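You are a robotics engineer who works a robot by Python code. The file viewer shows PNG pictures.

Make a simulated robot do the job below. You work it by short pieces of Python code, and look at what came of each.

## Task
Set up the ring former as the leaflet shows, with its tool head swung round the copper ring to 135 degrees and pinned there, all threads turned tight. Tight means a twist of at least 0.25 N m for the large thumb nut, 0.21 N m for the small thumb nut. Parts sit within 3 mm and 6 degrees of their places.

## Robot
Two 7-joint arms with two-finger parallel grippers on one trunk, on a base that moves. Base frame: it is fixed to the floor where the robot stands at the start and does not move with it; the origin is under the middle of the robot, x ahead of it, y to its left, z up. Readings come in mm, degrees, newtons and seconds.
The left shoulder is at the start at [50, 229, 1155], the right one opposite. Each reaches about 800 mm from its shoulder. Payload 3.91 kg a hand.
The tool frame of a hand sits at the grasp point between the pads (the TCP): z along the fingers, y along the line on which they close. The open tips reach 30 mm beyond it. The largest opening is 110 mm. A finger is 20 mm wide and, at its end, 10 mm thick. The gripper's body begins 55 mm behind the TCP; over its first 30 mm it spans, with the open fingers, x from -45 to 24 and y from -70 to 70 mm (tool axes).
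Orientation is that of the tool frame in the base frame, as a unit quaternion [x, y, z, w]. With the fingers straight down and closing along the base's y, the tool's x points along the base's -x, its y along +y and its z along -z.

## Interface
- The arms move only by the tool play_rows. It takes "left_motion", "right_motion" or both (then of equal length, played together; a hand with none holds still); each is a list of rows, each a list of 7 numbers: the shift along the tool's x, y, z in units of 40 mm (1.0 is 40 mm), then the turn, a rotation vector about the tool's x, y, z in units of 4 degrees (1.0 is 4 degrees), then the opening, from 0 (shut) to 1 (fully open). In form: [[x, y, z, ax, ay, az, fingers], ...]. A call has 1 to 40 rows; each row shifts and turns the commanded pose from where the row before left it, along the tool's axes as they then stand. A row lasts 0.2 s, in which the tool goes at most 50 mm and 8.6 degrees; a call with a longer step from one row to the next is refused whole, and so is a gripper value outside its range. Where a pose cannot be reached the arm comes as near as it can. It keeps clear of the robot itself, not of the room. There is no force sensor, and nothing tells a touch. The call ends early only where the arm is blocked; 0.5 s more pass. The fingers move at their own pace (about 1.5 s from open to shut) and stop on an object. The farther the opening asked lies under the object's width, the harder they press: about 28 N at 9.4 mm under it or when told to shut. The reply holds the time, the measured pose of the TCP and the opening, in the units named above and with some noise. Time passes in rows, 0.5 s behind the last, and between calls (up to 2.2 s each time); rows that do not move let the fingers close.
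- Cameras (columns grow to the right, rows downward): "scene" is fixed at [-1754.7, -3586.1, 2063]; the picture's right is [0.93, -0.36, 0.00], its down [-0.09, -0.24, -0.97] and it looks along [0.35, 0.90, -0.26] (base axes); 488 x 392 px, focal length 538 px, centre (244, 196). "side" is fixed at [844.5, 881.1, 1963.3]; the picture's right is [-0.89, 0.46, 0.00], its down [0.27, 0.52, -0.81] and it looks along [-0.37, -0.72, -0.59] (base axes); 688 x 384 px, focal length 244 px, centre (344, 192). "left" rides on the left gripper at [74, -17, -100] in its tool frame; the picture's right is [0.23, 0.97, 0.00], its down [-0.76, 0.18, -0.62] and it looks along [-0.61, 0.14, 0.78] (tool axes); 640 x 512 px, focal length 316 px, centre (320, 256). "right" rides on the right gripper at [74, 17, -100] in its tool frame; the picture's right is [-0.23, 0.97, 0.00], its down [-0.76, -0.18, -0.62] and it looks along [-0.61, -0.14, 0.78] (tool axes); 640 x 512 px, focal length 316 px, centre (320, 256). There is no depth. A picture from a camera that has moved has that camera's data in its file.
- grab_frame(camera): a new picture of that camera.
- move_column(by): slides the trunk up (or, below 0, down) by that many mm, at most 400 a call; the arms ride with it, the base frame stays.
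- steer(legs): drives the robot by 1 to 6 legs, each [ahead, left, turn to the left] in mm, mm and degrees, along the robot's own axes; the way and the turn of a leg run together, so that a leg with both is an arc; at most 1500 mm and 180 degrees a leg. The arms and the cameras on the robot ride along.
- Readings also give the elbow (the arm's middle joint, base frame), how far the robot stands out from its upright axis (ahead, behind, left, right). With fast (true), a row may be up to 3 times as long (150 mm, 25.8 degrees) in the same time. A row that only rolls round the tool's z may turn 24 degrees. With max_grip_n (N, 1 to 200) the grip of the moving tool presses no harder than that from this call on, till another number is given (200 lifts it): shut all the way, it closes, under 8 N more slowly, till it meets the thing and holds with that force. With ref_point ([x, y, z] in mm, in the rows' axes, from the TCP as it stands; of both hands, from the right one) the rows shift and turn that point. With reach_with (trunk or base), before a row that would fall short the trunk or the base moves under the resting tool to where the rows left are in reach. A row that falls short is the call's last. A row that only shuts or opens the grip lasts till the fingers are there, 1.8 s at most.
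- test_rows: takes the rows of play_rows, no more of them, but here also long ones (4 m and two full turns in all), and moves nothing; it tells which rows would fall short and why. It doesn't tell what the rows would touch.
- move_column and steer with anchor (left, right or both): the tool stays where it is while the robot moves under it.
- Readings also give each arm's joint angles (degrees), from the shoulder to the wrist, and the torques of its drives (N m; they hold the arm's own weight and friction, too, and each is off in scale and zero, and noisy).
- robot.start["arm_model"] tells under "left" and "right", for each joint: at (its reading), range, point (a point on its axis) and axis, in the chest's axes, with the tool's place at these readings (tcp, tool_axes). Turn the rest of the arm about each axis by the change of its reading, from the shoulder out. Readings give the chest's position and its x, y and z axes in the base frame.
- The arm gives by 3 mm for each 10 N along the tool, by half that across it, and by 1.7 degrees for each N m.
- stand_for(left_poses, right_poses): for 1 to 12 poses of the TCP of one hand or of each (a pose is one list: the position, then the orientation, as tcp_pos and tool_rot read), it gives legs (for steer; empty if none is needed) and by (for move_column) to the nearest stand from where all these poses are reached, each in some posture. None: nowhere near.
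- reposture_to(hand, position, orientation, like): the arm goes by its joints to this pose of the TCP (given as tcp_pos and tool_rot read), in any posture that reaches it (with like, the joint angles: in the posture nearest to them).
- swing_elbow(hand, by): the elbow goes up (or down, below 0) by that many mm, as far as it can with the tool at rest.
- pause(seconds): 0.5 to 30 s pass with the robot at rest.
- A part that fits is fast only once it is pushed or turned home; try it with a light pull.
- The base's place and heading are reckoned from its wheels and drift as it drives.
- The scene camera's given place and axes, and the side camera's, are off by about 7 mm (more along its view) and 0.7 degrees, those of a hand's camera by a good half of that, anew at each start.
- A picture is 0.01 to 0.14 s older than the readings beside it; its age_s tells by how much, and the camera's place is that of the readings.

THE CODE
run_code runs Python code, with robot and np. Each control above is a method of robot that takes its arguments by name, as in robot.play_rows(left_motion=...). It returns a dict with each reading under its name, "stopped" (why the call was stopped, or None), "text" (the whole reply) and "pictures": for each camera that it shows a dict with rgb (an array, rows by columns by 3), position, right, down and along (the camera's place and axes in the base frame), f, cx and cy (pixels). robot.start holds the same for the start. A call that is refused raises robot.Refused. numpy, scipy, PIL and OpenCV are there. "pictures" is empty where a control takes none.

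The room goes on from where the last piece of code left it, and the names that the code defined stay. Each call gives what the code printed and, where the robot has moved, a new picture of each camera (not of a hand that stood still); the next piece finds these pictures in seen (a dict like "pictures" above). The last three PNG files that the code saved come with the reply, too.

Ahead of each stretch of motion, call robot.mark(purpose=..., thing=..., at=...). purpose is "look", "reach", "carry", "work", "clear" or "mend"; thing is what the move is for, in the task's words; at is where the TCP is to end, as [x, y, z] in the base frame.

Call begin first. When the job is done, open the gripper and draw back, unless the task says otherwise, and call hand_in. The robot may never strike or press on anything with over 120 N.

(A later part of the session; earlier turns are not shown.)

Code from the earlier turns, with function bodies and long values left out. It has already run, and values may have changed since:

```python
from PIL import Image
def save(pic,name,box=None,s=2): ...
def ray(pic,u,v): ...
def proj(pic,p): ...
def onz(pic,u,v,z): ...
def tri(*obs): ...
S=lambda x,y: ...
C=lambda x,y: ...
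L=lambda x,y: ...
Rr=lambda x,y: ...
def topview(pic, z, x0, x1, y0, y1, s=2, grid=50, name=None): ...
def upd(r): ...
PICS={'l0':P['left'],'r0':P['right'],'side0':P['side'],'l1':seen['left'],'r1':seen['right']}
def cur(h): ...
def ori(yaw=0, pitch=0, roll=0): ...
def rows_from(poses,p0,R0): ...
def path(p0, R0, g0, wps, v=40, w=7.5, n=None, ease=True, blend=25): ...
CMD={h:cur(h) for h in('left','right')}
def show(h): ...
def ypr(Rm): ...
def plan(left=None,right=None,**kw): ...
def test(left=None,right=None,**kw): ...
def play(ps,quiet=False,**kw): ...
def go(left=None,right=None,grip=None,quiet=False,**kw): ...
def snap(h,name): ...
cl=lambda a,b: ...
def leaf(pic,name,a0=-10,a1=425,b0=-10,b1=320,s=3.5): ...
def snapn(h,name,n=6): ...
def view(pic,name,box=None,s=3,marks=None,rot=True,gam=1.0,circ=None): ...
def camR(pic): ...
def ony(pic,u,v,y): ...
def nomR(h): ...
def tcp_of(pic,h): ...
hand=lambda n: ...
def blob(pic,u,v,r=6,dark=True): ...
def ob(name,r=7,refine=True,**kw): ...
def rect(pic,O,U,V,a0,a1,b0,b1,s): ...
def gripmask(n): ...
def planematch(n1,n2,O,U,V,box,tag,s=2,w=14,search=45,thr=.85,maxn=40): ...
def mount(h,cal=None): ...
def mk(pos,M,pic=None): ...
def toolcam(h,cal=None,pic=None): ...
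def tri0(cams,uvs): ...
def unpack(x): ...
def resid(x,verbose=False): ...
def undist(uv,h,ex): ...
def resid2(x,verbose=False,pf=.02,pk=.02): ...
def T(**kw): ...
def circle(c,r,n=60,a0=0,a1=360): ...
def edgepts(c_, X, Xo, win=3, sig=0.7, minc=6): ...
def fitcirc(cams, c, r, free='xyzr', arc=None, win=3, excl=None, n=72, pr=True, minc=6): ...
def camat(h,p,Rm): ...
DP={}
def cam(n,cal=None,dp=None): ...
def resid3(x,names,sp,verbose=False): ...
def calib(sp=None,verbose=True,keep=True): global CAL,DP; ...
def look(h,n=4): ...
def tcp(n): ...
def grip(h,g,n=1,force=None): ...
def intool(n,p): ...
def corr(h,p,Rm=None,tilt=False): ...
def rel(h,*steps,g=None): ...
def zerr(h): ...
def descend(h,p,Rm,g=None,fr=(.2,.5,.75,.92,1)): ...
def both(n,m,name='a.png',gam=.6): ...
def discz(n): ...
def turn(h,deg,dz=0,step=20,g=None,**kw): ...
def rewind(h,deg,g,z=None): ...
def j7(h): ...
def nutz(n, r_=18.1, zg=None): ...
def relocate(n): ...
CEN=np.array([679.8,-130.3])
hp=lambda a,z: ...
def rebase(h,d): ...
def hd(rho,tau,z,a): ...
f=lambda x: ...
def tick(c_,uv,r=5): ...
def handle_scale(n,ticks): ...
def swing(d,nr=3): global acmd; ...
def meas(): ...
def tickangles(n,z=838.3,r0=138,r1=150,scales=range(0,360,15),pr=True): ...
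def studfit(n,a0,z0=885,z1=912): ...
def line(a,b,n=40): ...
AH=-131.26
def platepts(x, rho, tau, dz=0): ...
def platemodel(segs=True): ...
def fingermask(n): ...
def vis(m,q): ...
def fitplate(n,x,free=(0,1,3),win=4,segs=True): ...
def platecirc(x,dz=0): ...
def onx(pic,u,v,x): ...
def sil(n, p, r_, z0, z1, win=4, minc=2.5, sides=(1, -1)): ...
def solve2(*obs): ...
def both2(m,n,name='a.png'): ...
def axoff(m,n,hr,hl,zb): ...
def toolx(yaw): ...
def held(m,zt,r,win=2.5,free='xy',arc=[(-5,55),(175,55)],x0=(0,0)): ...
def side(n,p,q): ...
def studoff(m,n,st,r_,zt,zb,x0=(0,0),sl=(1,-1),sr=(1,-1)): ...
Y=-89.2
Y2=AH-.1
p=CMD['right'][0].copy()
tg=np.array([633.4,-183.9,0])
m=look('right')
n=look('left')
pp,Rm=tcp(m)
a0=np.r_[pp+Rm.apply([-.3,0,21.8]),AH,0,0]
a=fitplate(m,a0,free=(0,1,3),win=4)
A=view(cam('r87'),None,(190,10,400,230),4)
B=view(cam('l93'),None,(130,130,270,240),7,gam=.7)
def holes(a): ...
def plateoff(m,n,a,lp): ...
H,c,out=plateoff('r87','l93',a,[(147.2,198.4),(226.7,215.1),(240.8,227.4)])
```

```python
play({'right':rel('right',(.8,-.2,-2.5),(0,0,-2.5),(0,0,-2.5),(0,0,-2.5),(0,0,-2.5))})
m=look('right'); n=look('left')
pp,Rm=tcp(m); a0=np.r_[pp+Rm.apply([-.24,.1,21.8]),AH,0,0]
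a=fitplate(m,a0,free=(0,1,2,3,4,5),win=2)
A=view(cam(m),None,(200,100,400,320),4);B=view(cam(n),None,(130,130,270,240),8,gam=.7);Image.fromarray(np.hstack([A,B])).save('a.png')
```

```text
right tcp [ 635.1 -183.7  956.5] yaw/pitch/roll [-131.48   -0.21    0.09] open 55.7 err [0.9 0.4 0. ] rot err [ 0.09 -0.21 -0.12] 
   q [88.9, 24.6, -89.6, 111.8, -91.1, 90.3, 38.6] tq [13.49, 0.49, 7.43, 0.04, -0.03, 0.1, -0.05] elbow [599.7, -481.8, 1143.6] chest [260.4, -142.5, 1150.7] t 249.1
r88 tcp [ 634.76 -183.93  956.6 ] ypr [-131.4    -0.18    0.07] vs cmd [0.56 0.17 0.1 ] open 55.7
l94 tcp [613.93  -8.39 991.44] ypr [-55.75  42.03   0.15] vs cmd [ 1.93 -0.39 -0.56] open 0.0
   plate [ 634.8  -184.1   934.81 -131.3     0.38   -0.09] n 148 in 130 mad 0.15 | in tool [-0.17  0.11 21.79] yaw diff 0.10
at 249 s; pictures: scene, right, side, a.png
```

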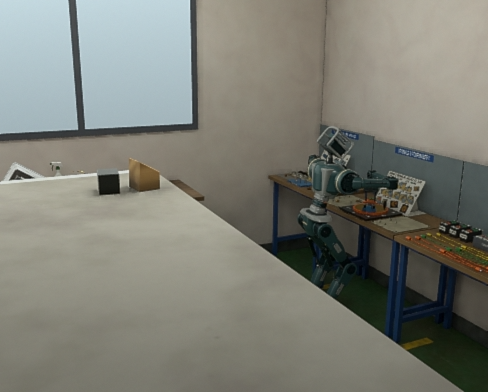

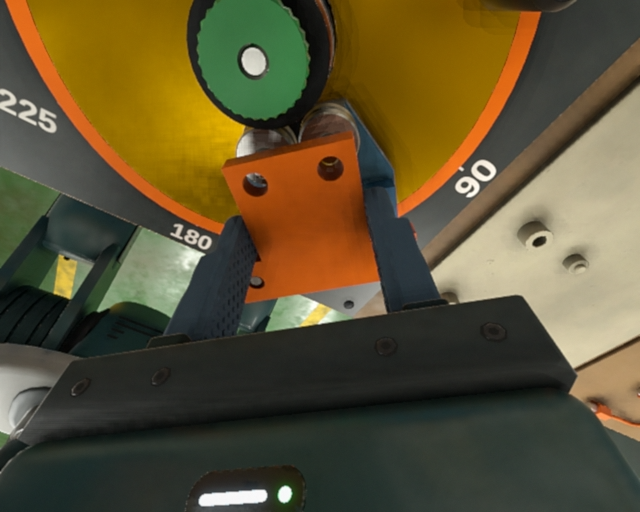

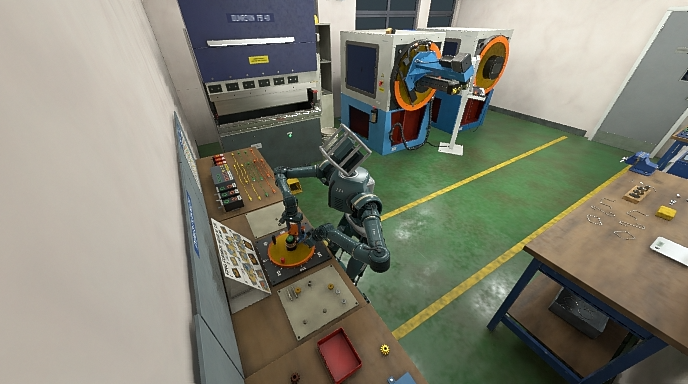

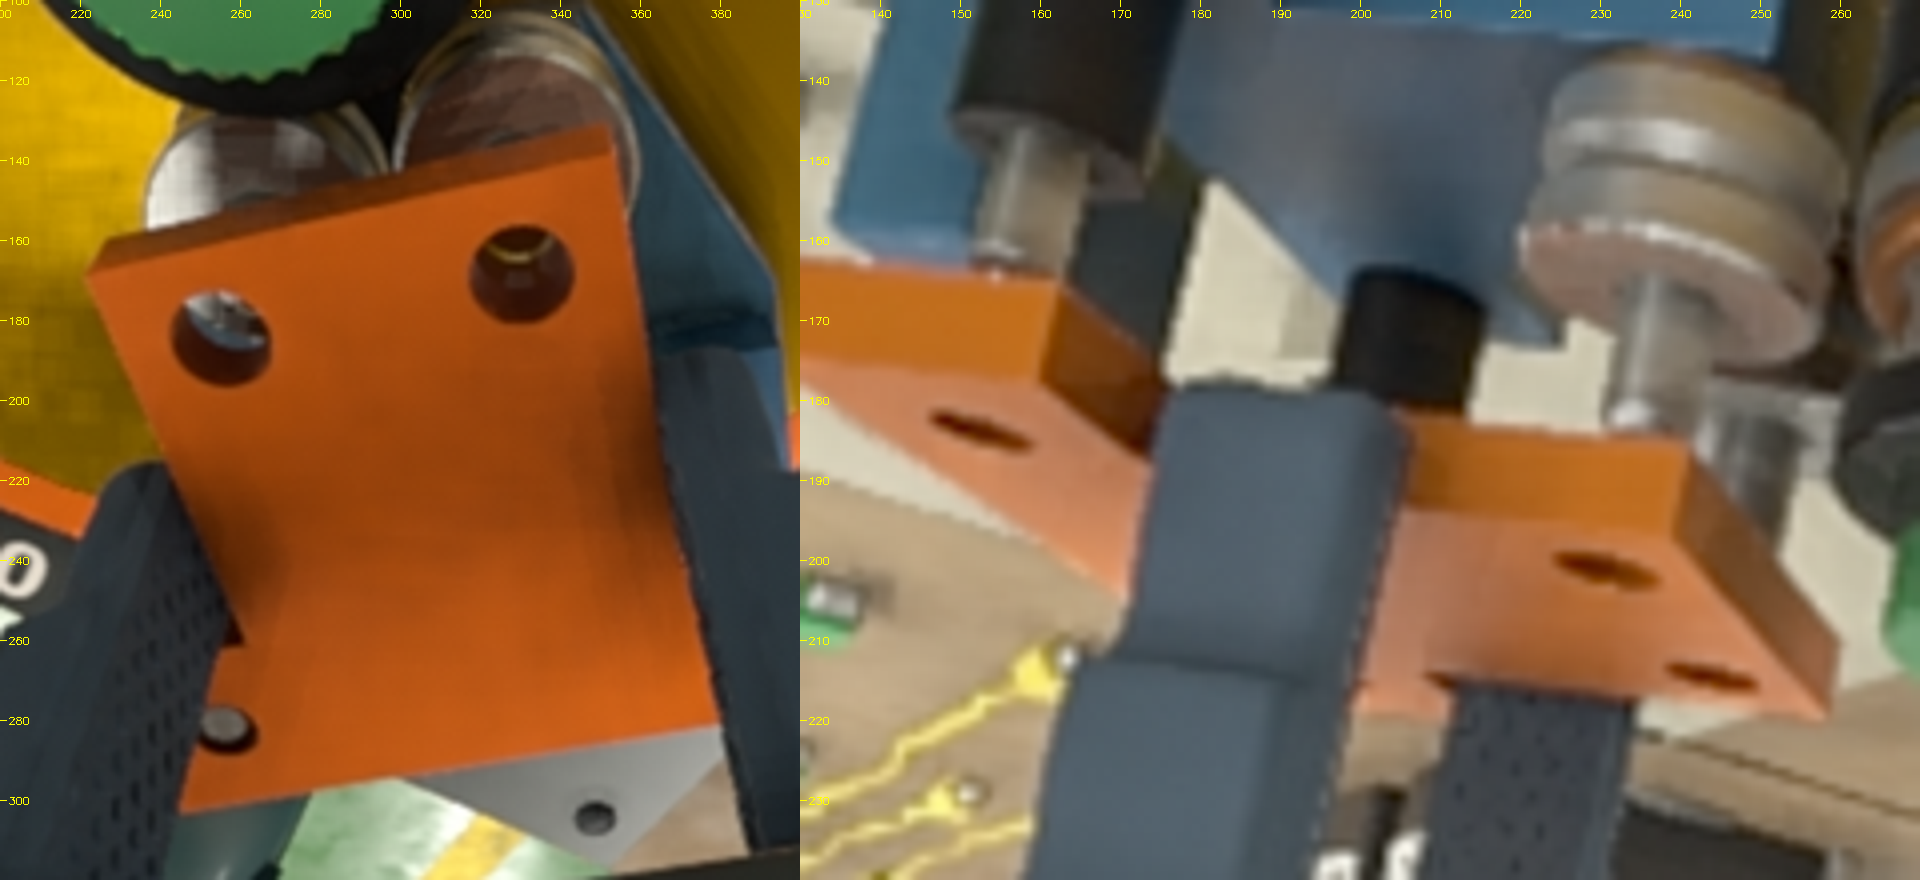

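```python
play({'right':rel('right',(0,.2,-2.5),(0,0,-2.5),(0,0,-2),(0,0,-2))})
m=look('right'); n=look('left')
pp,Rm=tcp(m); a0=np.r_[pp+Rm.apply([-.24,.1,21.8]),AH,0,0]
a=fitplate(m,a0,free=(0,1,2,3,4,5),win=2)
A=view(cam(m),None,(200,100,400,320),4);B=view(cam(n),None,(130,120,270,230),8,gam=.7);Image.fromarray(np.hstack([A,B])).save('a.png')
```

```text
right tcp [ 635.1 -182.2  948.1] yaw/pitch/roll [-131.33   -0.      0.  ] open 55.7 err [0.9 1.7 0.6] rot err [0.   0.   0.03] 
   q [88.0, 24.6, -90.3, 111.6, -92.2, 89.6, 38.5] tq [13.88, -0.22, 7.35, -0.13, -0.39, -0.04, 0.02] elbow [600.4, -482.0, 1137.5] chest [260.4, -142.6, 1150.7] t 250.3
r89 tcp [ 635.33 -182.31  947.86] ypr [-131.32   -0.17   -0.03] vs cmd [1.13 1.59 0.36] open 55.7
l95 tcp [613.89  -8.49 991.38] ypr [-55.76  42.03   0.16] vs cmd [ 1.89 -0.49 -0.62] open 0.0
   plate [ 635.44 -182.43  926.31 -131.03    0.21    0.33] n 143 in 131 mad 0.20 | in tool [-0.08  0.18 21.54] yaw diff 0.29
at 250 s; pictures: scene, right, side, a.png
```

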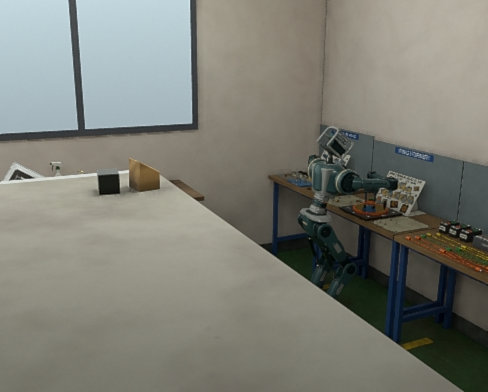

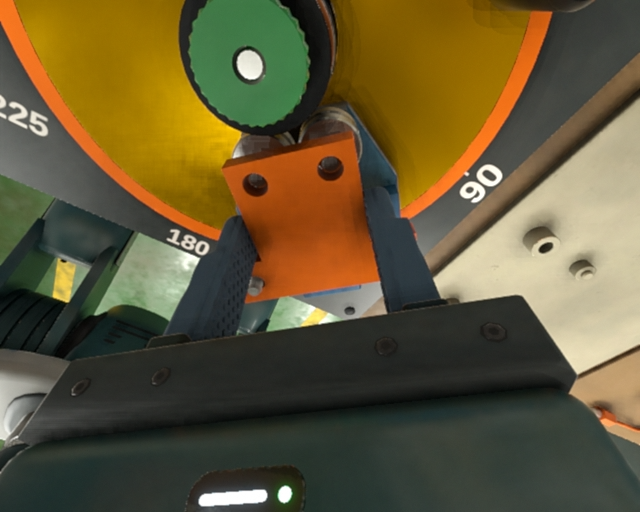

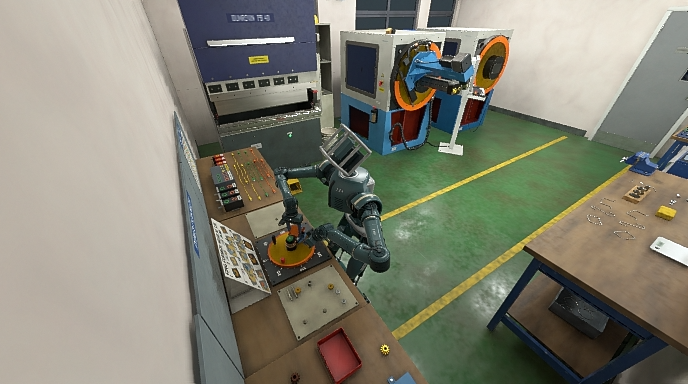

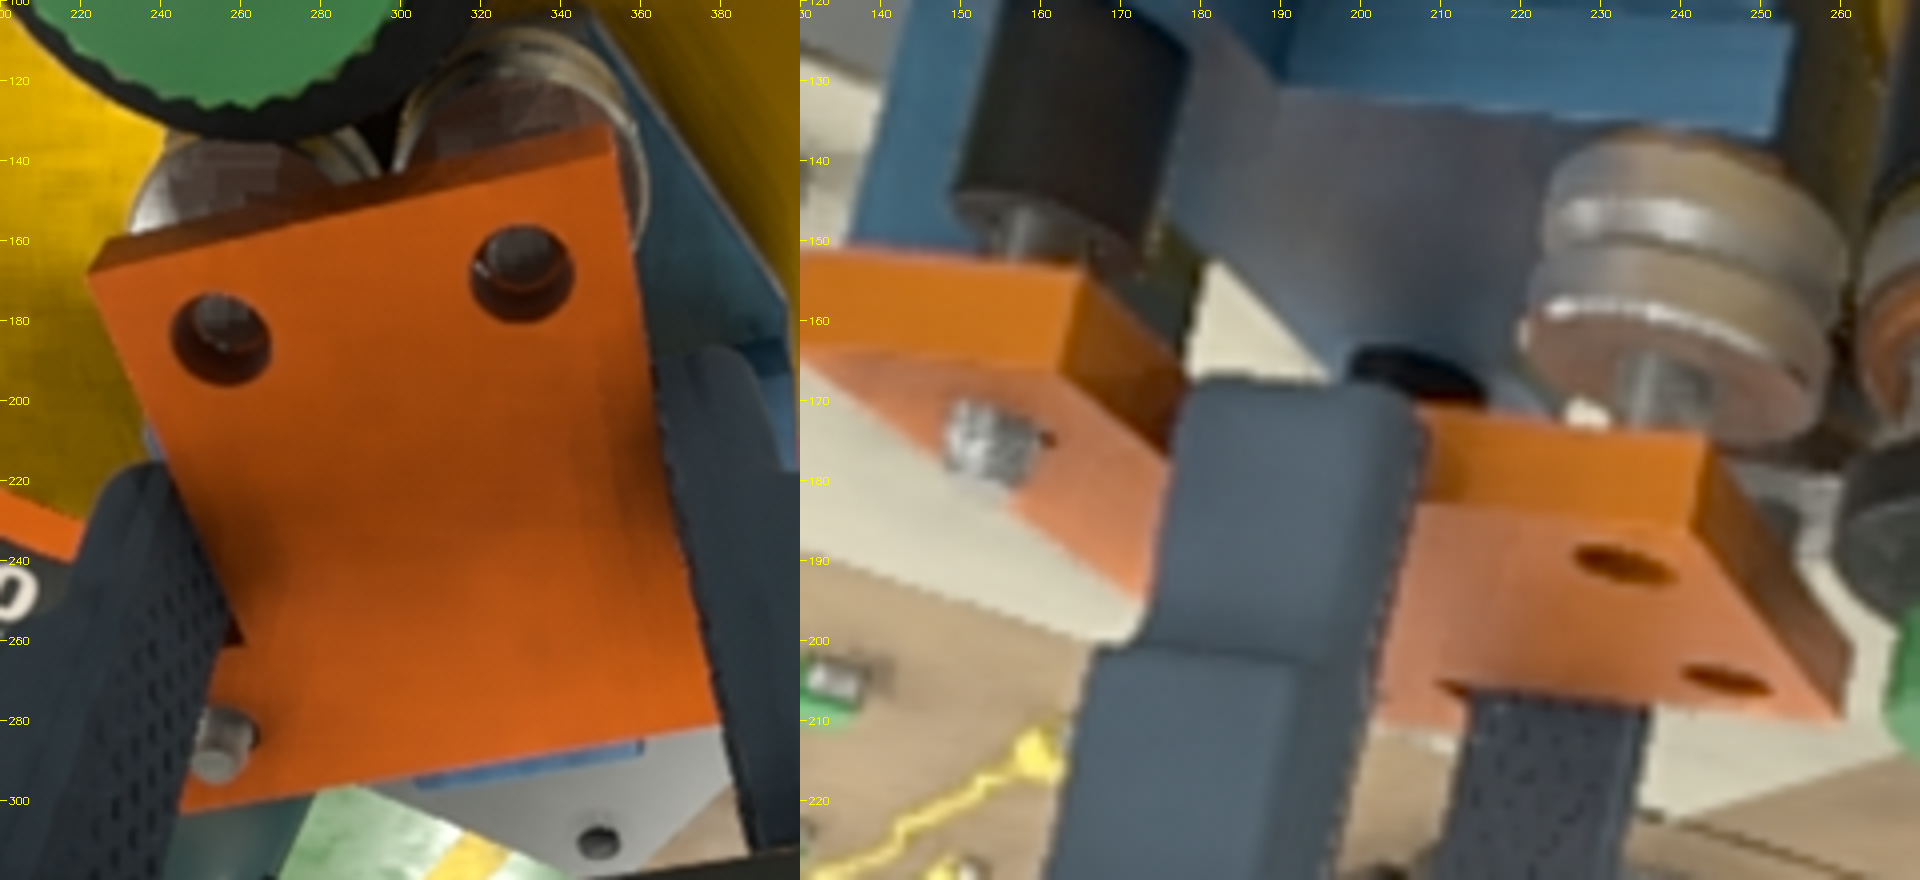

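```python
play({'right':rel('right',(0,0,-3),(0,0,-3.5),(0,0,-3),(0,0,-1.5))})
m=look('right'); n=look('left')
pp,Rm=tcp(m); a0=np.r_[pp+Rm.apply([-.24,.1,21.8]),AH,0,0]
a=fitplate(m,a0,free=(0,1,2,3,4,5),win=2)
A=view(cam(m),None,(200,100,400,320),4);B=view(cam(n),None,(130,110,270,220),8,gam=.7);Image.fromarray(np.hstack([A,B])).save('a.png')
```

```text
right tcp [ 634.8 -182.2  938.3] yaw/pitch/roll [-131.33   -0.05   -0.1 ] open 55.7 err [0.6 1.7 1.8] rot err [0.1  0.05 0.03] 
   q [87.0, 24.6, -91.1, 111.5, -93.4, 88.8, 38.4] tq [12.1, -0.13, 6.38, -0.02, -0.11, -0.02, -0.05] elbow [602.5, -480.5, 1132.1] chest [260.2, -142.6, 1150.8] t 251.2
r90 tcp [ 634.67 -182.73  938.16] ypr [-131.41    0.03   -0.04] vs cmd [0.47 1.17 1.66] open 55.7
l96 tcp [613.79  -8.43 991.59] ypr [-55.77  42.04   0.17] vs cmd [ 1.79 -0.43 -0.41] open 0.0
   plate [ 634.61 -182.97  916.51 -130.92   -0.14    0.68] n 117 in 87 mad 0.23 | in tool [-0.21  0.13 21.65] yaw diff 0.49
at 251 s; pictures: scene, right, side, a.png
```

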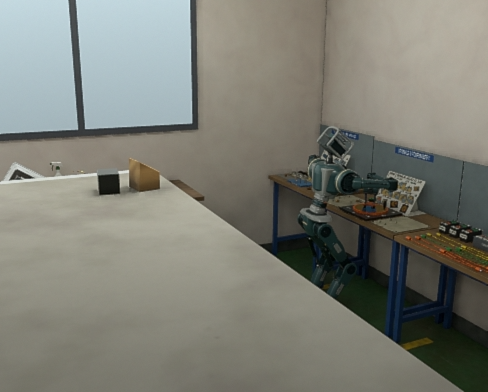

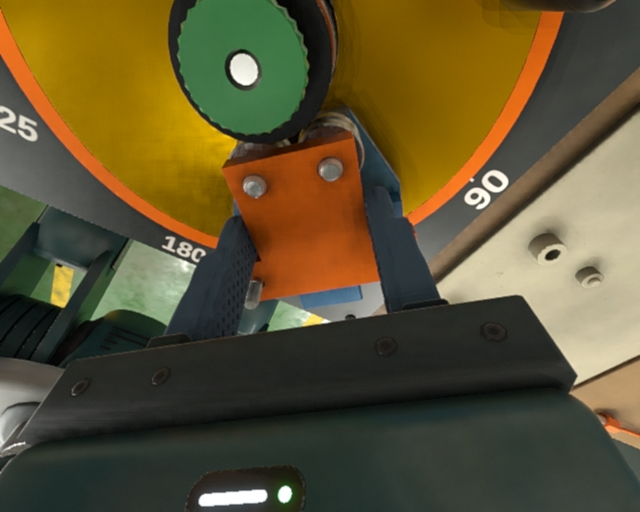

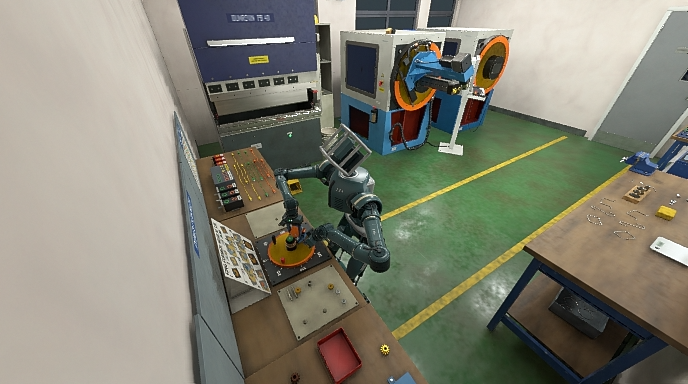

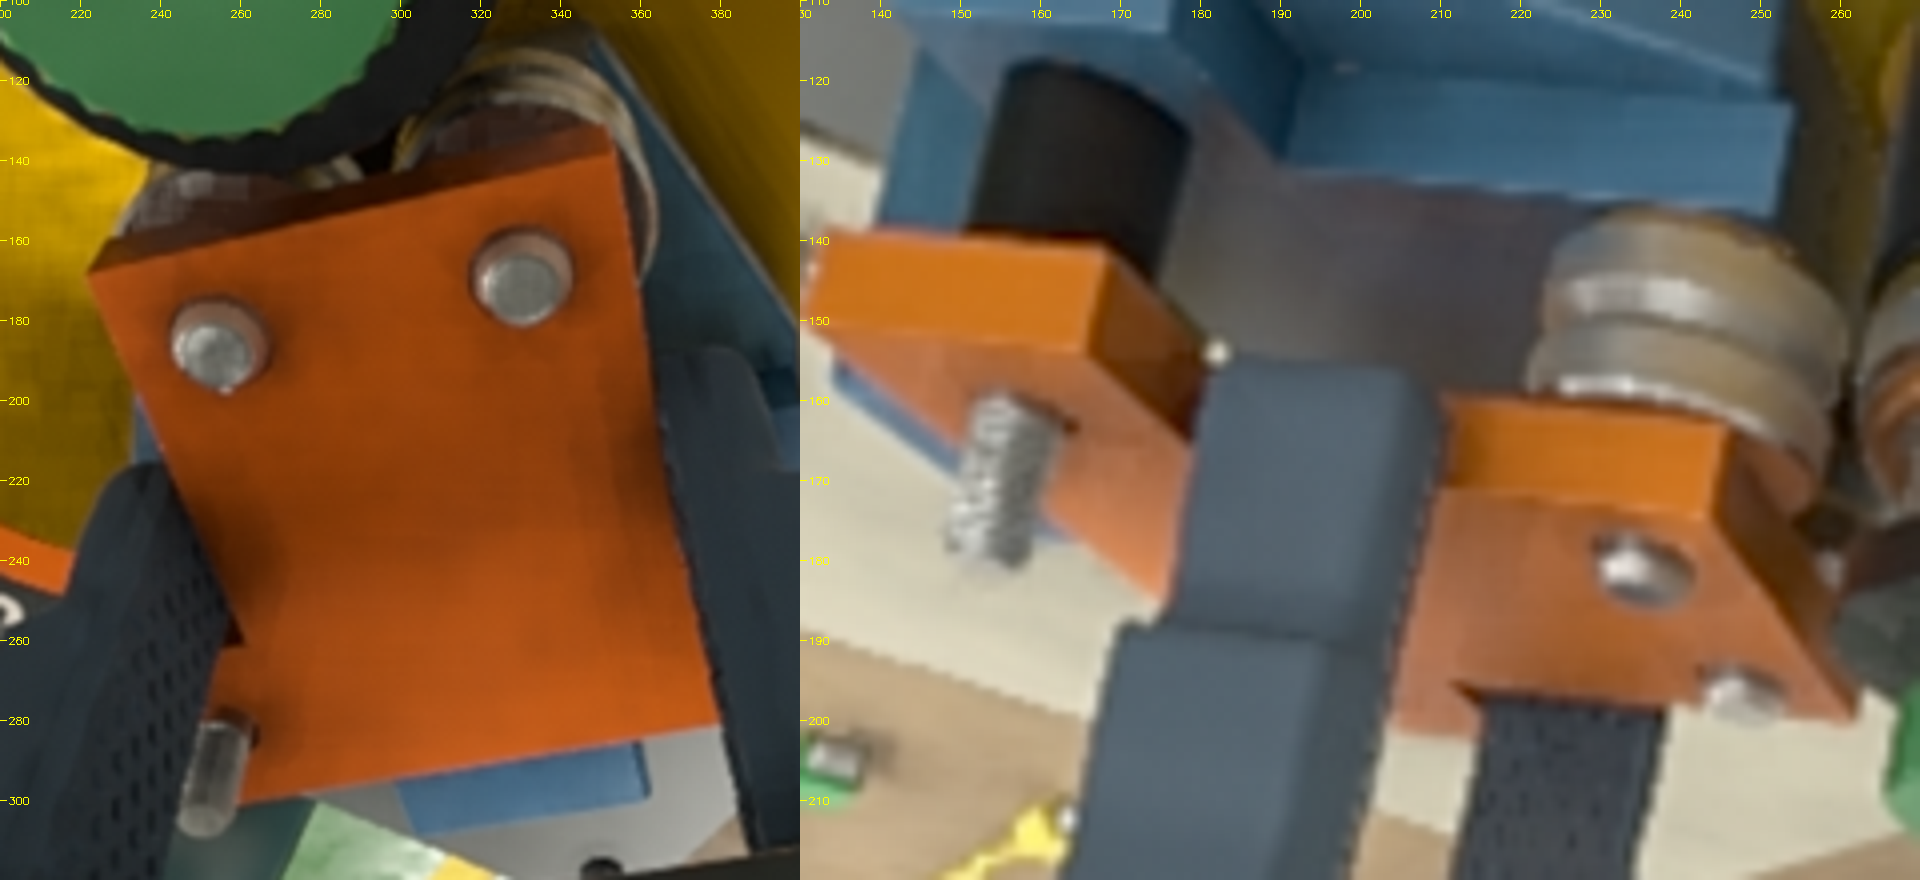

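```python
def vpose(theta,dist,zc,dyaw,pitch,h='right'):
    Rm=ori(theta+dyaw,pitch); cpos=np.array([615-dist*np.cos(np.radians(theta)),-204-dist*np.sin(np.radians(theta)),zc])
    p=cpos-Rm.apply([74,17,-100]); 
    c_=dict(position=cpos,right=Rm.apply([-.23,.97,0]),down=Rm.apply([-.76,-.18,-.62]),along=Rm.apply([-.61,-.14,.78]),f=316,cx=320,cy=256)
    return p,Rm,[np.round(proj(c_,np.array(x))).tolist() for x in [(642.3,-227.6,916),(642.3,-227.6,945),(588.2,-180.1,916),(588.2,-180.1,945)]]
p0=CMD['right'][0]
for th,dy,pi in [(60,-16,42),(70,-20,42),(80,-25,42),(90,-30,42),(100,-35,40),(120,-35,40)]:
    p,Rm,px=vpose(th,285,1010,dy,pi); print(th,p.round(),px)
    r=test(right=[(p0+[0,0,50],ori(Y2),.6),((640,-260,1010),ori(-90,5),.6),((p[0]+30,p[1]+20,1010),ori(-20,20),.6),(p,Rm,.6)])
for k in PICS:
    if k[0]=='l':
        us=[proj(cam(k),np.array(x)) for x in [(559.5,243.5,840.5),(555.5,303,840.5),(578.2,200.3,843.7),(734.5,143.5,843.7)]]
        c_=cam(k); fr=[(np.array(x)-c_['position'])@c_['along']>0 for x in [(559.5,243.5,840.5),(555.5,303,840.5),(578.2,200.3,843.7),(734.5,143.5,843.7)]]
        v=[np.round(u).tolist() if (f_ and 15<u[0]<625 and 15<u[1]<330) else None for u,f_ in zip(us,fr)]
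        if any(v): print(k,tcp(k)[0].round(),ypr(tcp(k)[1]).round(),v)
```

```text
60 [ 572. -378.  985.] [[404.0, 192.0], [410.0, 223.0], [491.0, 171.0], [499.0, 204.0]]
right hand would fall short: row 19, 20, 21, 22, 23, 24, 25, 26 (row 19: joint 4 at its end (1 is at the shoulder); short by 5.0 mm and 7.0 degrees; the last pose is in reach with the trunk moved by 100.0 mm; with reach_with the robot looks for a place from which the rows are in reach)
70 [ 609. -389.  985.] [[427.0, 183.0], [434.0, 215.0], [516.0, 165.0], [525.0, 198.0]]
right hand would fall short: row 27 (row 27: joint 4, 7 at its end (1 is at the shoulder); short by 2.0 mm and 4.0 degrees; another posture of the arm reaches the last pose; with reach_with the robot looks for a place from which the rows are in reach)
80 [ 649. -395.  985.] [[459.0, 171.0], [467.0, 205.0], [550.0, 155.0], [560.0, 189.0]]
right hand would fall short: row 26, 27, 28 (row 26: joint 7 at its end (1 is at the shoulder); short by 2.0 mm and 3.0 degrees; another posture of the arm reaches the last pose; with reach_with the robot looks for a place from which the rows are in reach)
90 [ 691. -392.  985.] [[495.0, 156.0], [505.0, 192.0], [586.0, 144.0], [598.0, 179.0]]
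right hand would fall short: row 27, 28, 29 (row 27: joint 7 at its end (1 is at the shoulder); short by 4.0 mm and 7.0 degrees; another posture of the arm reaches the last pose; with reach_with the robot looks for a place from which the rows are in reach)
100 [ 731. -382.  981.] [[538.0, 151.0], [551.0, 189.0], [627.0, 143.0], [641.0, 180.0]]
right hand would fall short: row 26, 27, 28, 29 (row 26: joint 7 at its end (1 is at the shoulder); short by 4.0 mm and 7.0 degrees; another posture of the arm reaches the last pose; with reach_with the robot looks for a place from which the rows are in reach)
120 [ 785. -332.  981.] [[556.0, 140.0], [569.0, 181.0], [607.0, 153.0], [620.0, 188.0]]
right hand would fall short: row 26, 27, 28, 29, 30, 31, 32 (row 26: joint 7 at its end (1 is at the shoulder); short by 1.0 mm and 4.0 degrees; another posture of the arm reaches the last pose; with reach_with the robot looks for a place from which the rows are in reach)
l0 [ 381.  170. 1184.] [0. 0. 0.] [[344.0, 214.0], [380.0, 219.0], [315.0, 219.0], [268.0, 283.0]]
l1 [ 640.   26. 1185.] [0. 0. 0.] [[516.0, 55.0], [562.0, 64.0], [475.0, 64.0], [384.0, 175.0]]
l9 [661. 215. 925.] [-0.  0.  0.] [None, None, None, [197.0, 250.0]]
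l10 [662. 213. 881.] [-0.  0. -1.] [None, None, None, [182.0, 292.0]]
l11 [652. 196. 895.] [ 0. -0.  0.] [None, None, [381.0, 22.0], [214.0, 294.0]]
l12 [652. 196. 895.] [ 0. -0.  0.] [None, None, [381.0, 22.0], [214.0, 295.0]]
l17 [579. 132. 899.] [-0. -0. -0.] [[537.0, 200.0], None, [447.0, 217.0], None]
l18 [580. 132. 857.] [ 0.  0. -0.] [[589.0, 244.0], None, [477.0, 265.0], None]
l19 [579. 131. 897.] [ 0. -0. -0.] [[539.0, 201.0], None, [449.0, 219.0], None]
l27 [769. 228. 885.] [110.   0.   0.] [None, None, [596.0, 316.0], [521.0, 84.0]]
l28 [769. 228. 860.] [110.   0.   0.] [None, None, None, [560.0, 99.0]]
l42 [ 680. -130.  952.] [11.  0. -0.] [None, None, None, [562.0, 318.0]]
l43 [ 680. -130.  952.] [ 3.  0. -0.] [None, None, None, [601.0, 293.0]]
l45 [673. -24. 958.] [94. -0.  0.] [None, None, None, [208.0, 303.0]]
l49 [666. 134. 932.] [20. -0. -0.] [[598.0, 111.0], None, [521.0, 97.0], [281.0, 251.0]]
l50 [668. 134. 897.] [20. -0.  0.] [None, None, [564.0, 110.0], [278.0, 282.0]]
l51 [755. -47. 960.] [49.  0. -0.] [None, None, [616.0, 293.0], [433.0, 311.0]]
at 251 s; pictures: scene, side
```

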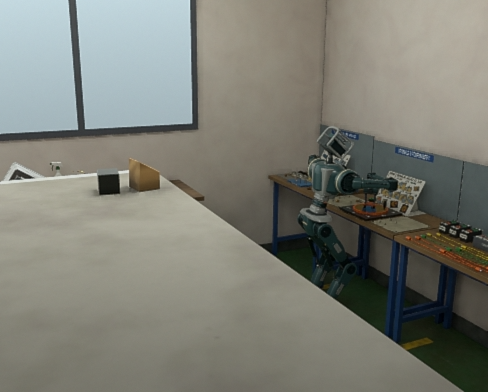

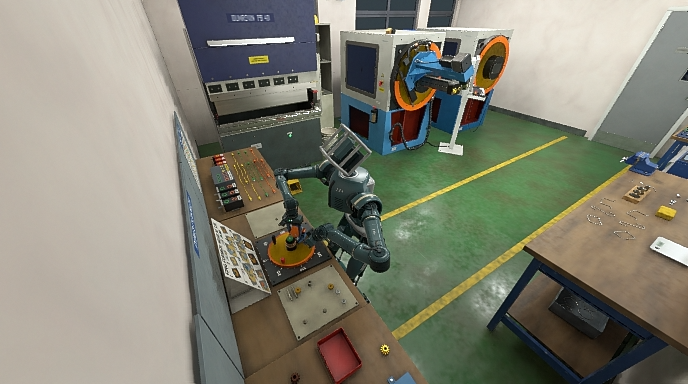

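```python
R0=CMD['right'][1]; res=[]
ST4=np.array([(642.3,-227.6,914),(642.3,-227.6,950),(588.2,-180.1,914),(588.2,-180.1,950)])
for th in (70,85,100,115,130,145):
  for dist in (230,260):
    for zc in (1000,1025):
      cpos=np.array([615-dist*np.cos(np.radians(th)),-204-dist*np.sin(np.radians(th)),zc])
      for yaw in range(-250,-100,10):
        for pi in (0,10,20,30):
          for ro in (-40,-30,-20,-10,0,10,20,30,40):
            Rm=ori(yaw,pi,ro); p=cpos-Rm.apply([74,17,-100])
            c_=dict(position=cpos,right=Rm.apply([-.23,.97,0]),down=Rm.apply([-.76,-.18,-.62]),along=Rm.apply([-.61,-.14,.78]),f=316,cx=320,cy=256)
            if ((ST4-cpos)@c_['along']).min()<50: continue
            u=proj(c_,ST4)
            if u[:,0].min()<35 or u[:,0].max()>200 or u[:,1].min()<30 or u[:,1].max()>255: continue
            pts=p+Rm.apply([[0,0,30],[-45,70,-55],[-45,-70,-55],[24,70,-55],[24,-70,-55],[100,17,-100]])
            cl=min(np.hypot(*(pts[:,:2]-s[:2]).T).min() for s in ST4[[0,2]])
            if cl<145 or pts[0,2]<880: continue
            res.append((np.degrees((R0.inv()*Rm).magnitude()),th,dist,zc,yaw,pi,ro,p.round(),round(cl),u.round().tolist()))
res.sort(key=lambda r:r[0])
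for th in (70,85,100,115,130,145):
    for r in [r for r in res if r[1]==th][:2]: print(r)
```

```text
(np.float64(86.7350266698122), 70, 260, 1000, -210, 0, -40, array([ 501., -344.,  934.]), 159, [[117.0, 86.0], [58.0, 106.0], [166.0, 183.0], [123.0, 206.0]])
(np.float64(86.7350266698122), 70, 260, 1025, -210, 0, -40, array([ 501., -344.,  959.]), 159, [[152.0, 74.0], [100.0, 91.0], [192.0, 169.0], [153.0, 190.0]])
(np.float64(69.96714048006902), 85, 260, 1000, -190, 0, -40, array([ 533., -374.,  934.]), 156, [[103.0, 51.0], [37.0, 69.0], [139.0, 149.0], [93.0, 170.0]])
(np.float64(69.96714048006902), 85, 260, 1025, -190, 0, -40, array([ 533., -374.,  959.]), 156, [[142.0, 41.0], [84.0, 56.0], [167.0, 136.0], [126.0, 155.0]])
at 251 s; pictures: none, as the robot has not moved
```

```python
def vp2(th,dist,zc,yaw,pi,ro):
    cpos=np.array([615-dist*np.cos(np.radians(th)),-204-dist*np.sin(np.radians(th)),zc]); Rm=ori(yaw,pi,ro); p=cpos-Rm.apply([74,17,-100])
    c_=dict(position=cpos,right=Rm.apply([-.23,.97,0]),down=Rm.apply([-.76,-.18,-.62]),along=Rm.apply([-.61,-.14,.78]),f=316,cx=320,cy=256)
    pts=p+Rm.apply([[0,0,30],[-45,70,-55],[-45,-70,-55],[24,70,-55],[24,-70,-55],[100,17,-100]])
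    print(p.round(),'z',Rm.apply([0,0,1]),proj(c_,ST4).round().tolist(),'clear',[round(np.hypot(*(pts[:,:2]-s[:2]).T).min()) for s in ST4[[0,2]]],'zmin',pts[:,2].min().round())
    return p,Rm
for args in [(85,260,1015,-190,0,-42),(95,260,1015,-185,5,-45),(100,265,1015,-185,5,-48),(105,265,1015,-180,5,-48)]:
    p,Rm=vp2(*args)
    r=test(right=[(p0+[0,0,50],ori(Y2),.6),((625,-260,1005),ori(-150,0,-10),.6),(p+[10,15,20],ori(args[3]+5,args[4],args[5]+5),.6),(p,Rm,.6)])
print(T(l17=(537,200),l49=(598,111)))
Image.fromarray(np.hstack([view(cam('l17'),None,(410,160,590,260),5),view(cam('l49'),None,(470,60,640,160),5)])).save('a.png')
Image.fromarray(np.hstack([view(cam('l27'),None,(460,30,600,150),6),view(cam('l50'),None,(210,220,350,340),6)])).save('b.png')
```

```text
[ 533. -372.  952.] z [ 0.12  0.66 -0.74] [[142.0, 41.0], [82.0, 57.0], [168.0, 137.0], [126.0, 156.0]] clear [157, 179] zmin 930.0
every row is in reach
[ 566. -374.  963.] z [ 0.    0.71 -0.7 ] [[181.0, 61.0], [130.0, 84.0], [200.0, 141.0], [164.0, 163.0]] clear [145, 174] zmin 942.0
every row is in reach
[ 590. -373.  967.] z [ 0.01  0.75 -0.67] [[219.0, 92.0], [174.0, 116.0], [230.0, 160.0], [197.0, 181.0]] clear [133, 170] zmin 947.0
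every row is in reach
[ 605. -374.  967.] z [-0.06  0.74 -0.67] [[222.0, 95.0], [177.0, 119.0], [228.0, 157.0], [195.0, 178.0]] clear [130, 173] zmin 947.0
every row is in reach
(array([559.48, 243.54, 840.55]), [[0.0, 0.0], [-0.0, -0.0]])
at 251 s; pictures: scene, side, a.png, b.png
```

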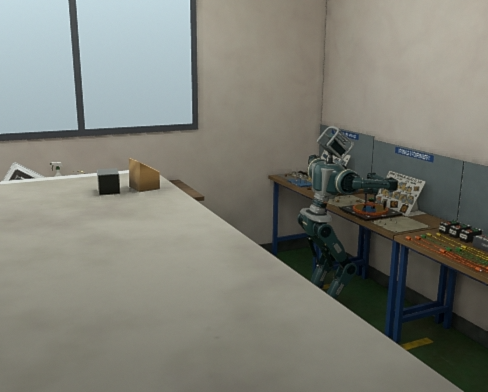

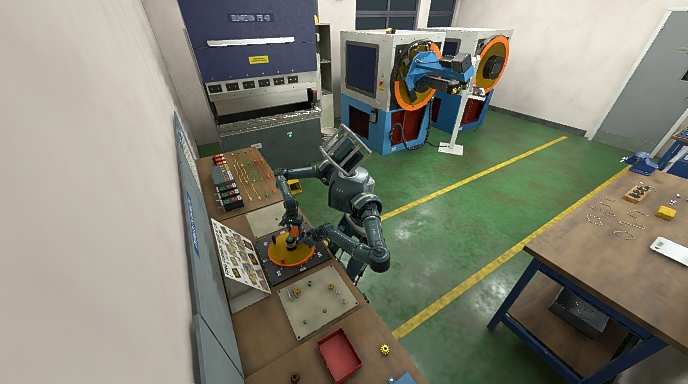

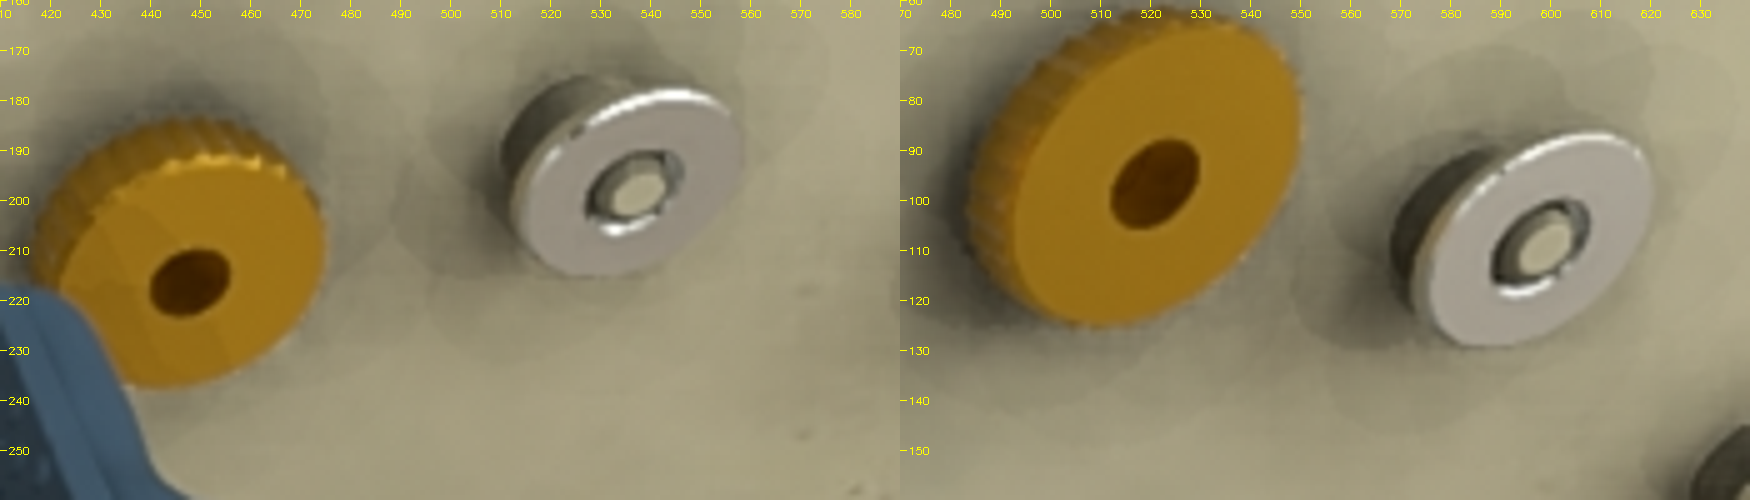

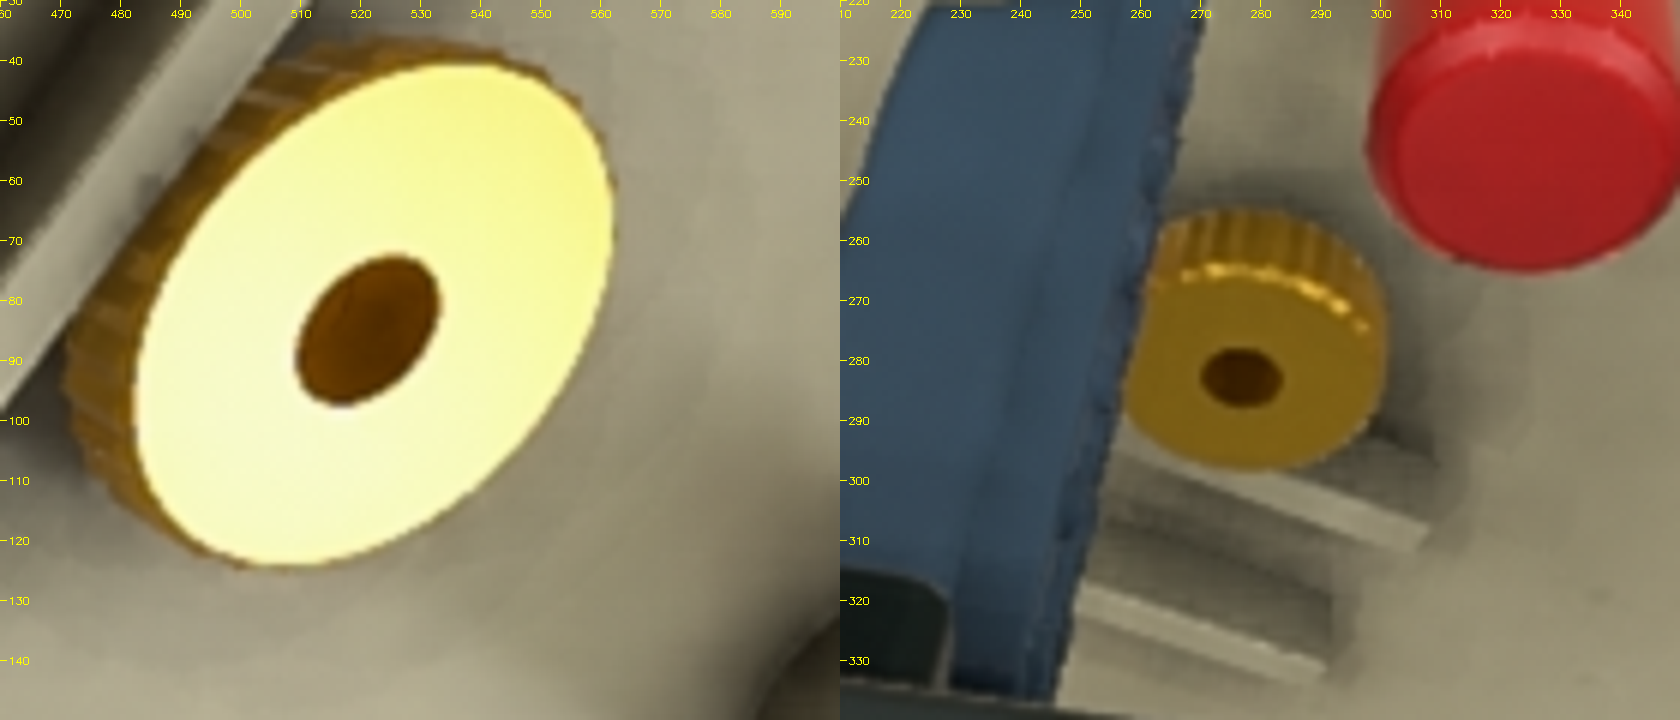

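```python
VP,VR=vp2(95,275,1015,-185,5,-45)
wA=np.array([559.5,243.5,840.3]); wB=np.array([555.5,303,840.3]); YL=-20
p0=CMD['right'][0].copy()
Rp=[(p0+[0,0,14],ori(Y2),.6),(p0+[0,0,48],ori(Y2),.6),((626,-225,1002),ori(-140,0,-5),.6),((590,-340,990),ori(-175,4,-35),.6),(VP,VR,.6)]
Lp=[((606,20,995),ori(-52,36),.1),((575,160,965),ori(-30,10),.31),((wA[0]+1,wA[1]-10,912),ori(YL,0),.31),((wA[0],wA[1],890),ori(YL),.31),((wA[0],wA[1],882),ori(YL),.31)]
r=test(left=Lp,right=Rp)
if 'every' in r['text']:
    robot.mark(purpose='clear',thing='orange plate',at=VP.round(1).tolist())
    play({'right':[(p0+[0,0,1.2],ori(Y2),.6)]},quiet=True)
    robot.mark(purpose='reach',thing='silver washer',at=[wA[0],wA[1],865])
    go(left=Lp,right=Rp)
    m=look('right'); n=look('left')
    x=fitcirc([cam(n)],wA,11,free='xyr'); print(intool(n,x[:3]))
    A=view(cam(m),None,(100,20,260,190),5,gam=.8);B=view(cam(n),None,(250,130,420,300),5);Image.fromarray(np.hstack([A,B])).save('a.png')
```

```text
[ 568. -389.  963.] z [ 0.    0.71 -0.7 ] [[174.0, 67.0], [126.0, 89.0], [194.0, 143.0], [159.0, 164.0]] clear [158, 188] zmin 942.0
every row is in reach
left tcp [560.2 242.7 880.8] yaw/pitch/roll [-20.04  -0.25   0.07] open 34.3 err [ 0.7 -0.8 -1.2] rot err [ 0.15  0.21 -0.04] 
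   q [87.6, 92.8, -104.9, 127.5, -100.7, 76.4, -164.2] tq [5.11, 0.36, 5.6, 0.77, 0.04, 0.19, 0.08] elbow [314.7, 396.7, 1145.7] chest [260.2, -142.6, 1150.7] t 254.8
right tcp [ 567.2 -387.9  962.5] yaw/pitch/roll [174.55   5.13 -45.28] open 65.8 err [-0.44  0.77 -0.48] rot err [ 0.29  0.11 -0.47] 
   q [66.3, 92.3, -78.7, 127.8, -53.9, 57.0, 26.9] tq [5.66, 3.02, 5.62, 0.35, 0.49, -0.11, -0.01] elbow [317.0, -683.1, 1147.7] chest [260.2, -142.6, 1150.7] t 254.8
r91 tcp [ 567.43 -387.95  962.35] ypr [174.64   5.04 -45.3 ] vs cmd [-0.21  0.71 -0.64] open 65.8
l97 tcp [559.99 242.98 880.36] ypr [-20.1   -0.1    0.07] vs cmd [ 0.49 -0.52 -1.64] open 34.3
   circle [559.4  242.21 840.3 ] d 21.98 n 65 in 56 mad 0.18
[ 0.21 -0.98 40.06]
at 255 s; pictures: scene, right, left, side, a.png
```

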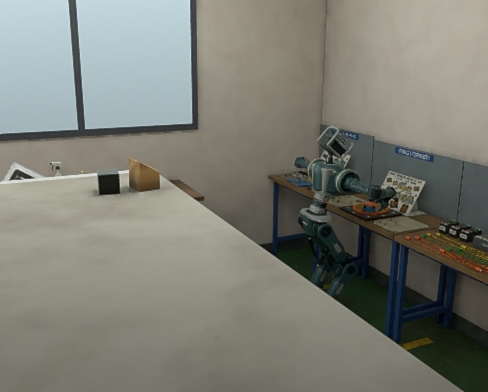

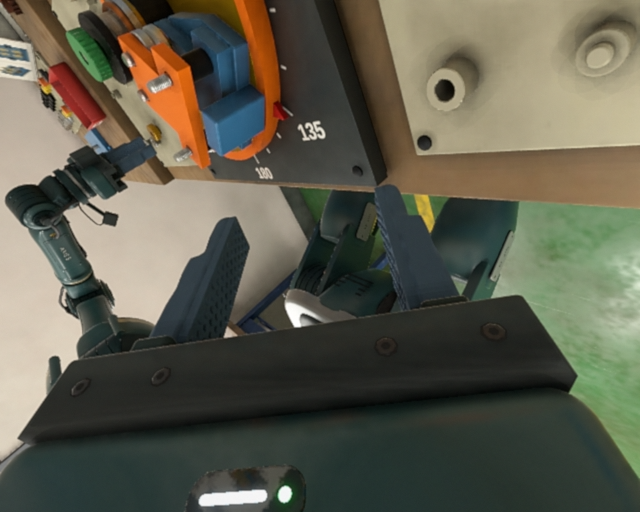

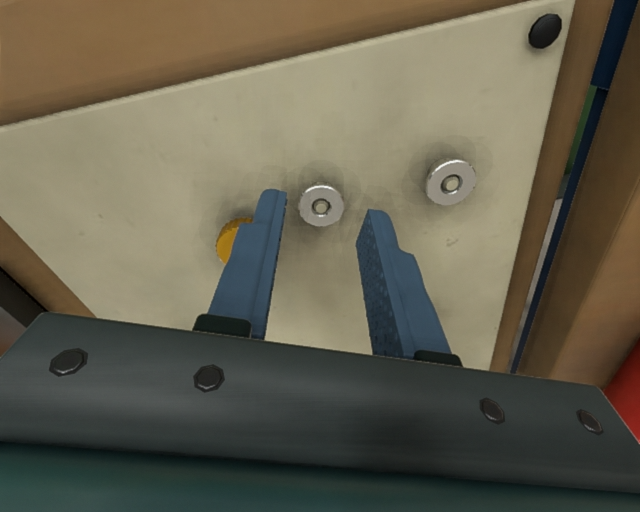

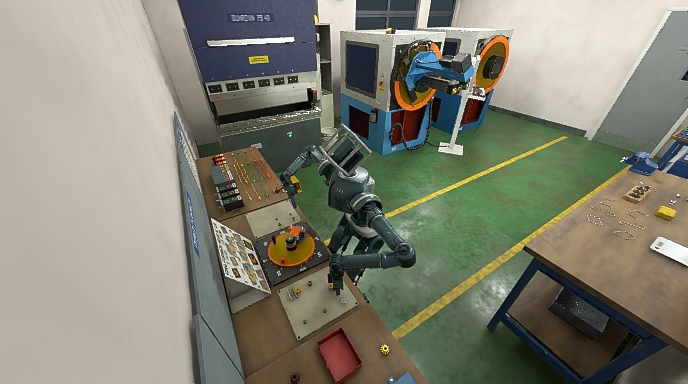

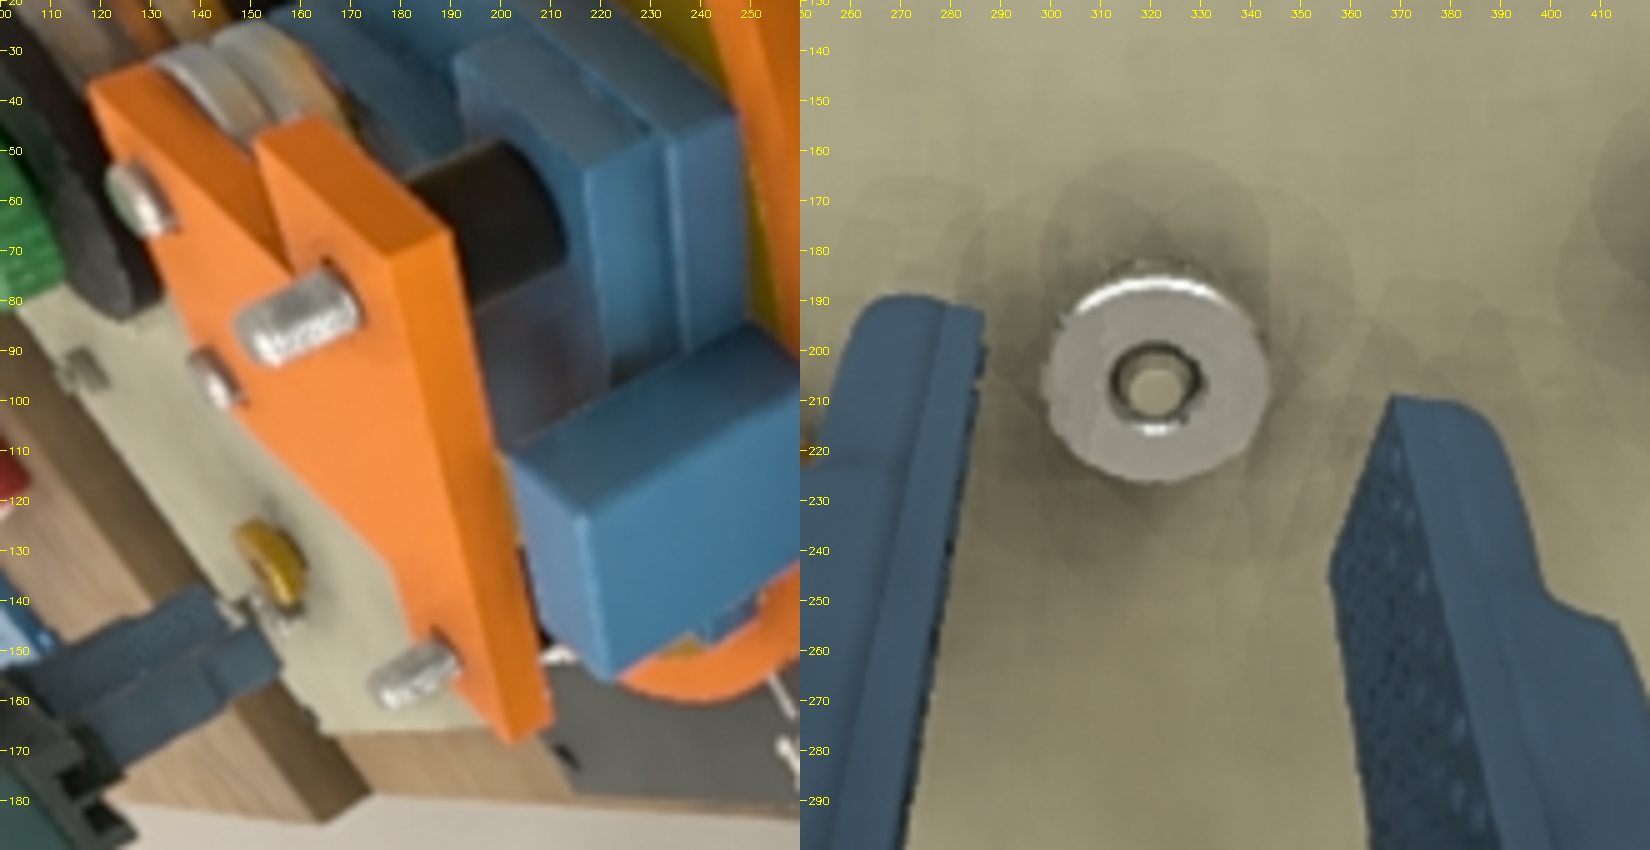

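```python
descend('left',CMD['left'][0]+ori(YL).apply([.2,-.8,15.3]),ori(YL),fr=(.35,.7,.92,1))
n=look('left')
x=fitcirc([cam(n)],x[:3],11,free='xy'); x=fitcirc([cam(n)],x[:3],11,free='xyz'); q=intool(n,x[:3]); print(q,zerr('left'))
if abs(q[1])<1.3 and abs(q[0])<2.5 and 22.5<q[2]<26.2:
    grip('left',0); n=look('left')
view(cam(n),'a.png',(270,170,375,270),9,gam=.8)
```

```text
left tcp [559.5 242.8 865.8] yaw/pitch/roll [-19.92  -0.02   0.11] open 34.3 err [ 0.46 -0.02 -0.9 ] rot err [ 0.11 -0.02  0.08] 
   q [85.8, 91.9, -106.1, 126.8, -102.5, 73.8, -163.4] tq [4.25, 0.35, 5.45, 0.41, 0.03, 0.09, 0.06] elbow [319.2, 398.4, 1145.4] chest [260.2, -142.5, 1150.7] t 255.8
l98 tcp [559.65 242.99 865.49] ypr [-20.05  -0.     0.11] vs cmd [ 0.61  0.17 -1.21] open 34.3
   circle [558.86 243.08 840.3 ] d 22.00 n 69 in 59 mad 0.15
   circle [559.02 243.08 840.04] d 22.00 n 69 in 60 mad 0.17
[ 0.62 -0.18 25.46] -0.900000000000091
left tcp [559.5 242.8 865.7] yaw/pitch/roll [-19.92  -0.02   0.11] open 20.7 err [ 0.46 -0.02 -1.  ] rot err [ 0.11 -0.02  0.08] 
   q [85.8, 91.9, -106.1, 126.8, -102.5, 73.8, -163.4] tq [4.53, 0.41, 5.65, 0.77, 0.08, 0.09, 0.02] elbow [319.2, 398.4, 1145.4] chest [260.2, -142.6, 1150.7] t 256.6
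l99 tcp [559.65 242.99 865.43] ypr [-20.05  -0.     0.12] vs cmd [ 0.61  0.18 -1.27] open 20.7
at 257 s; pictures: scene, left, side, a.png
```

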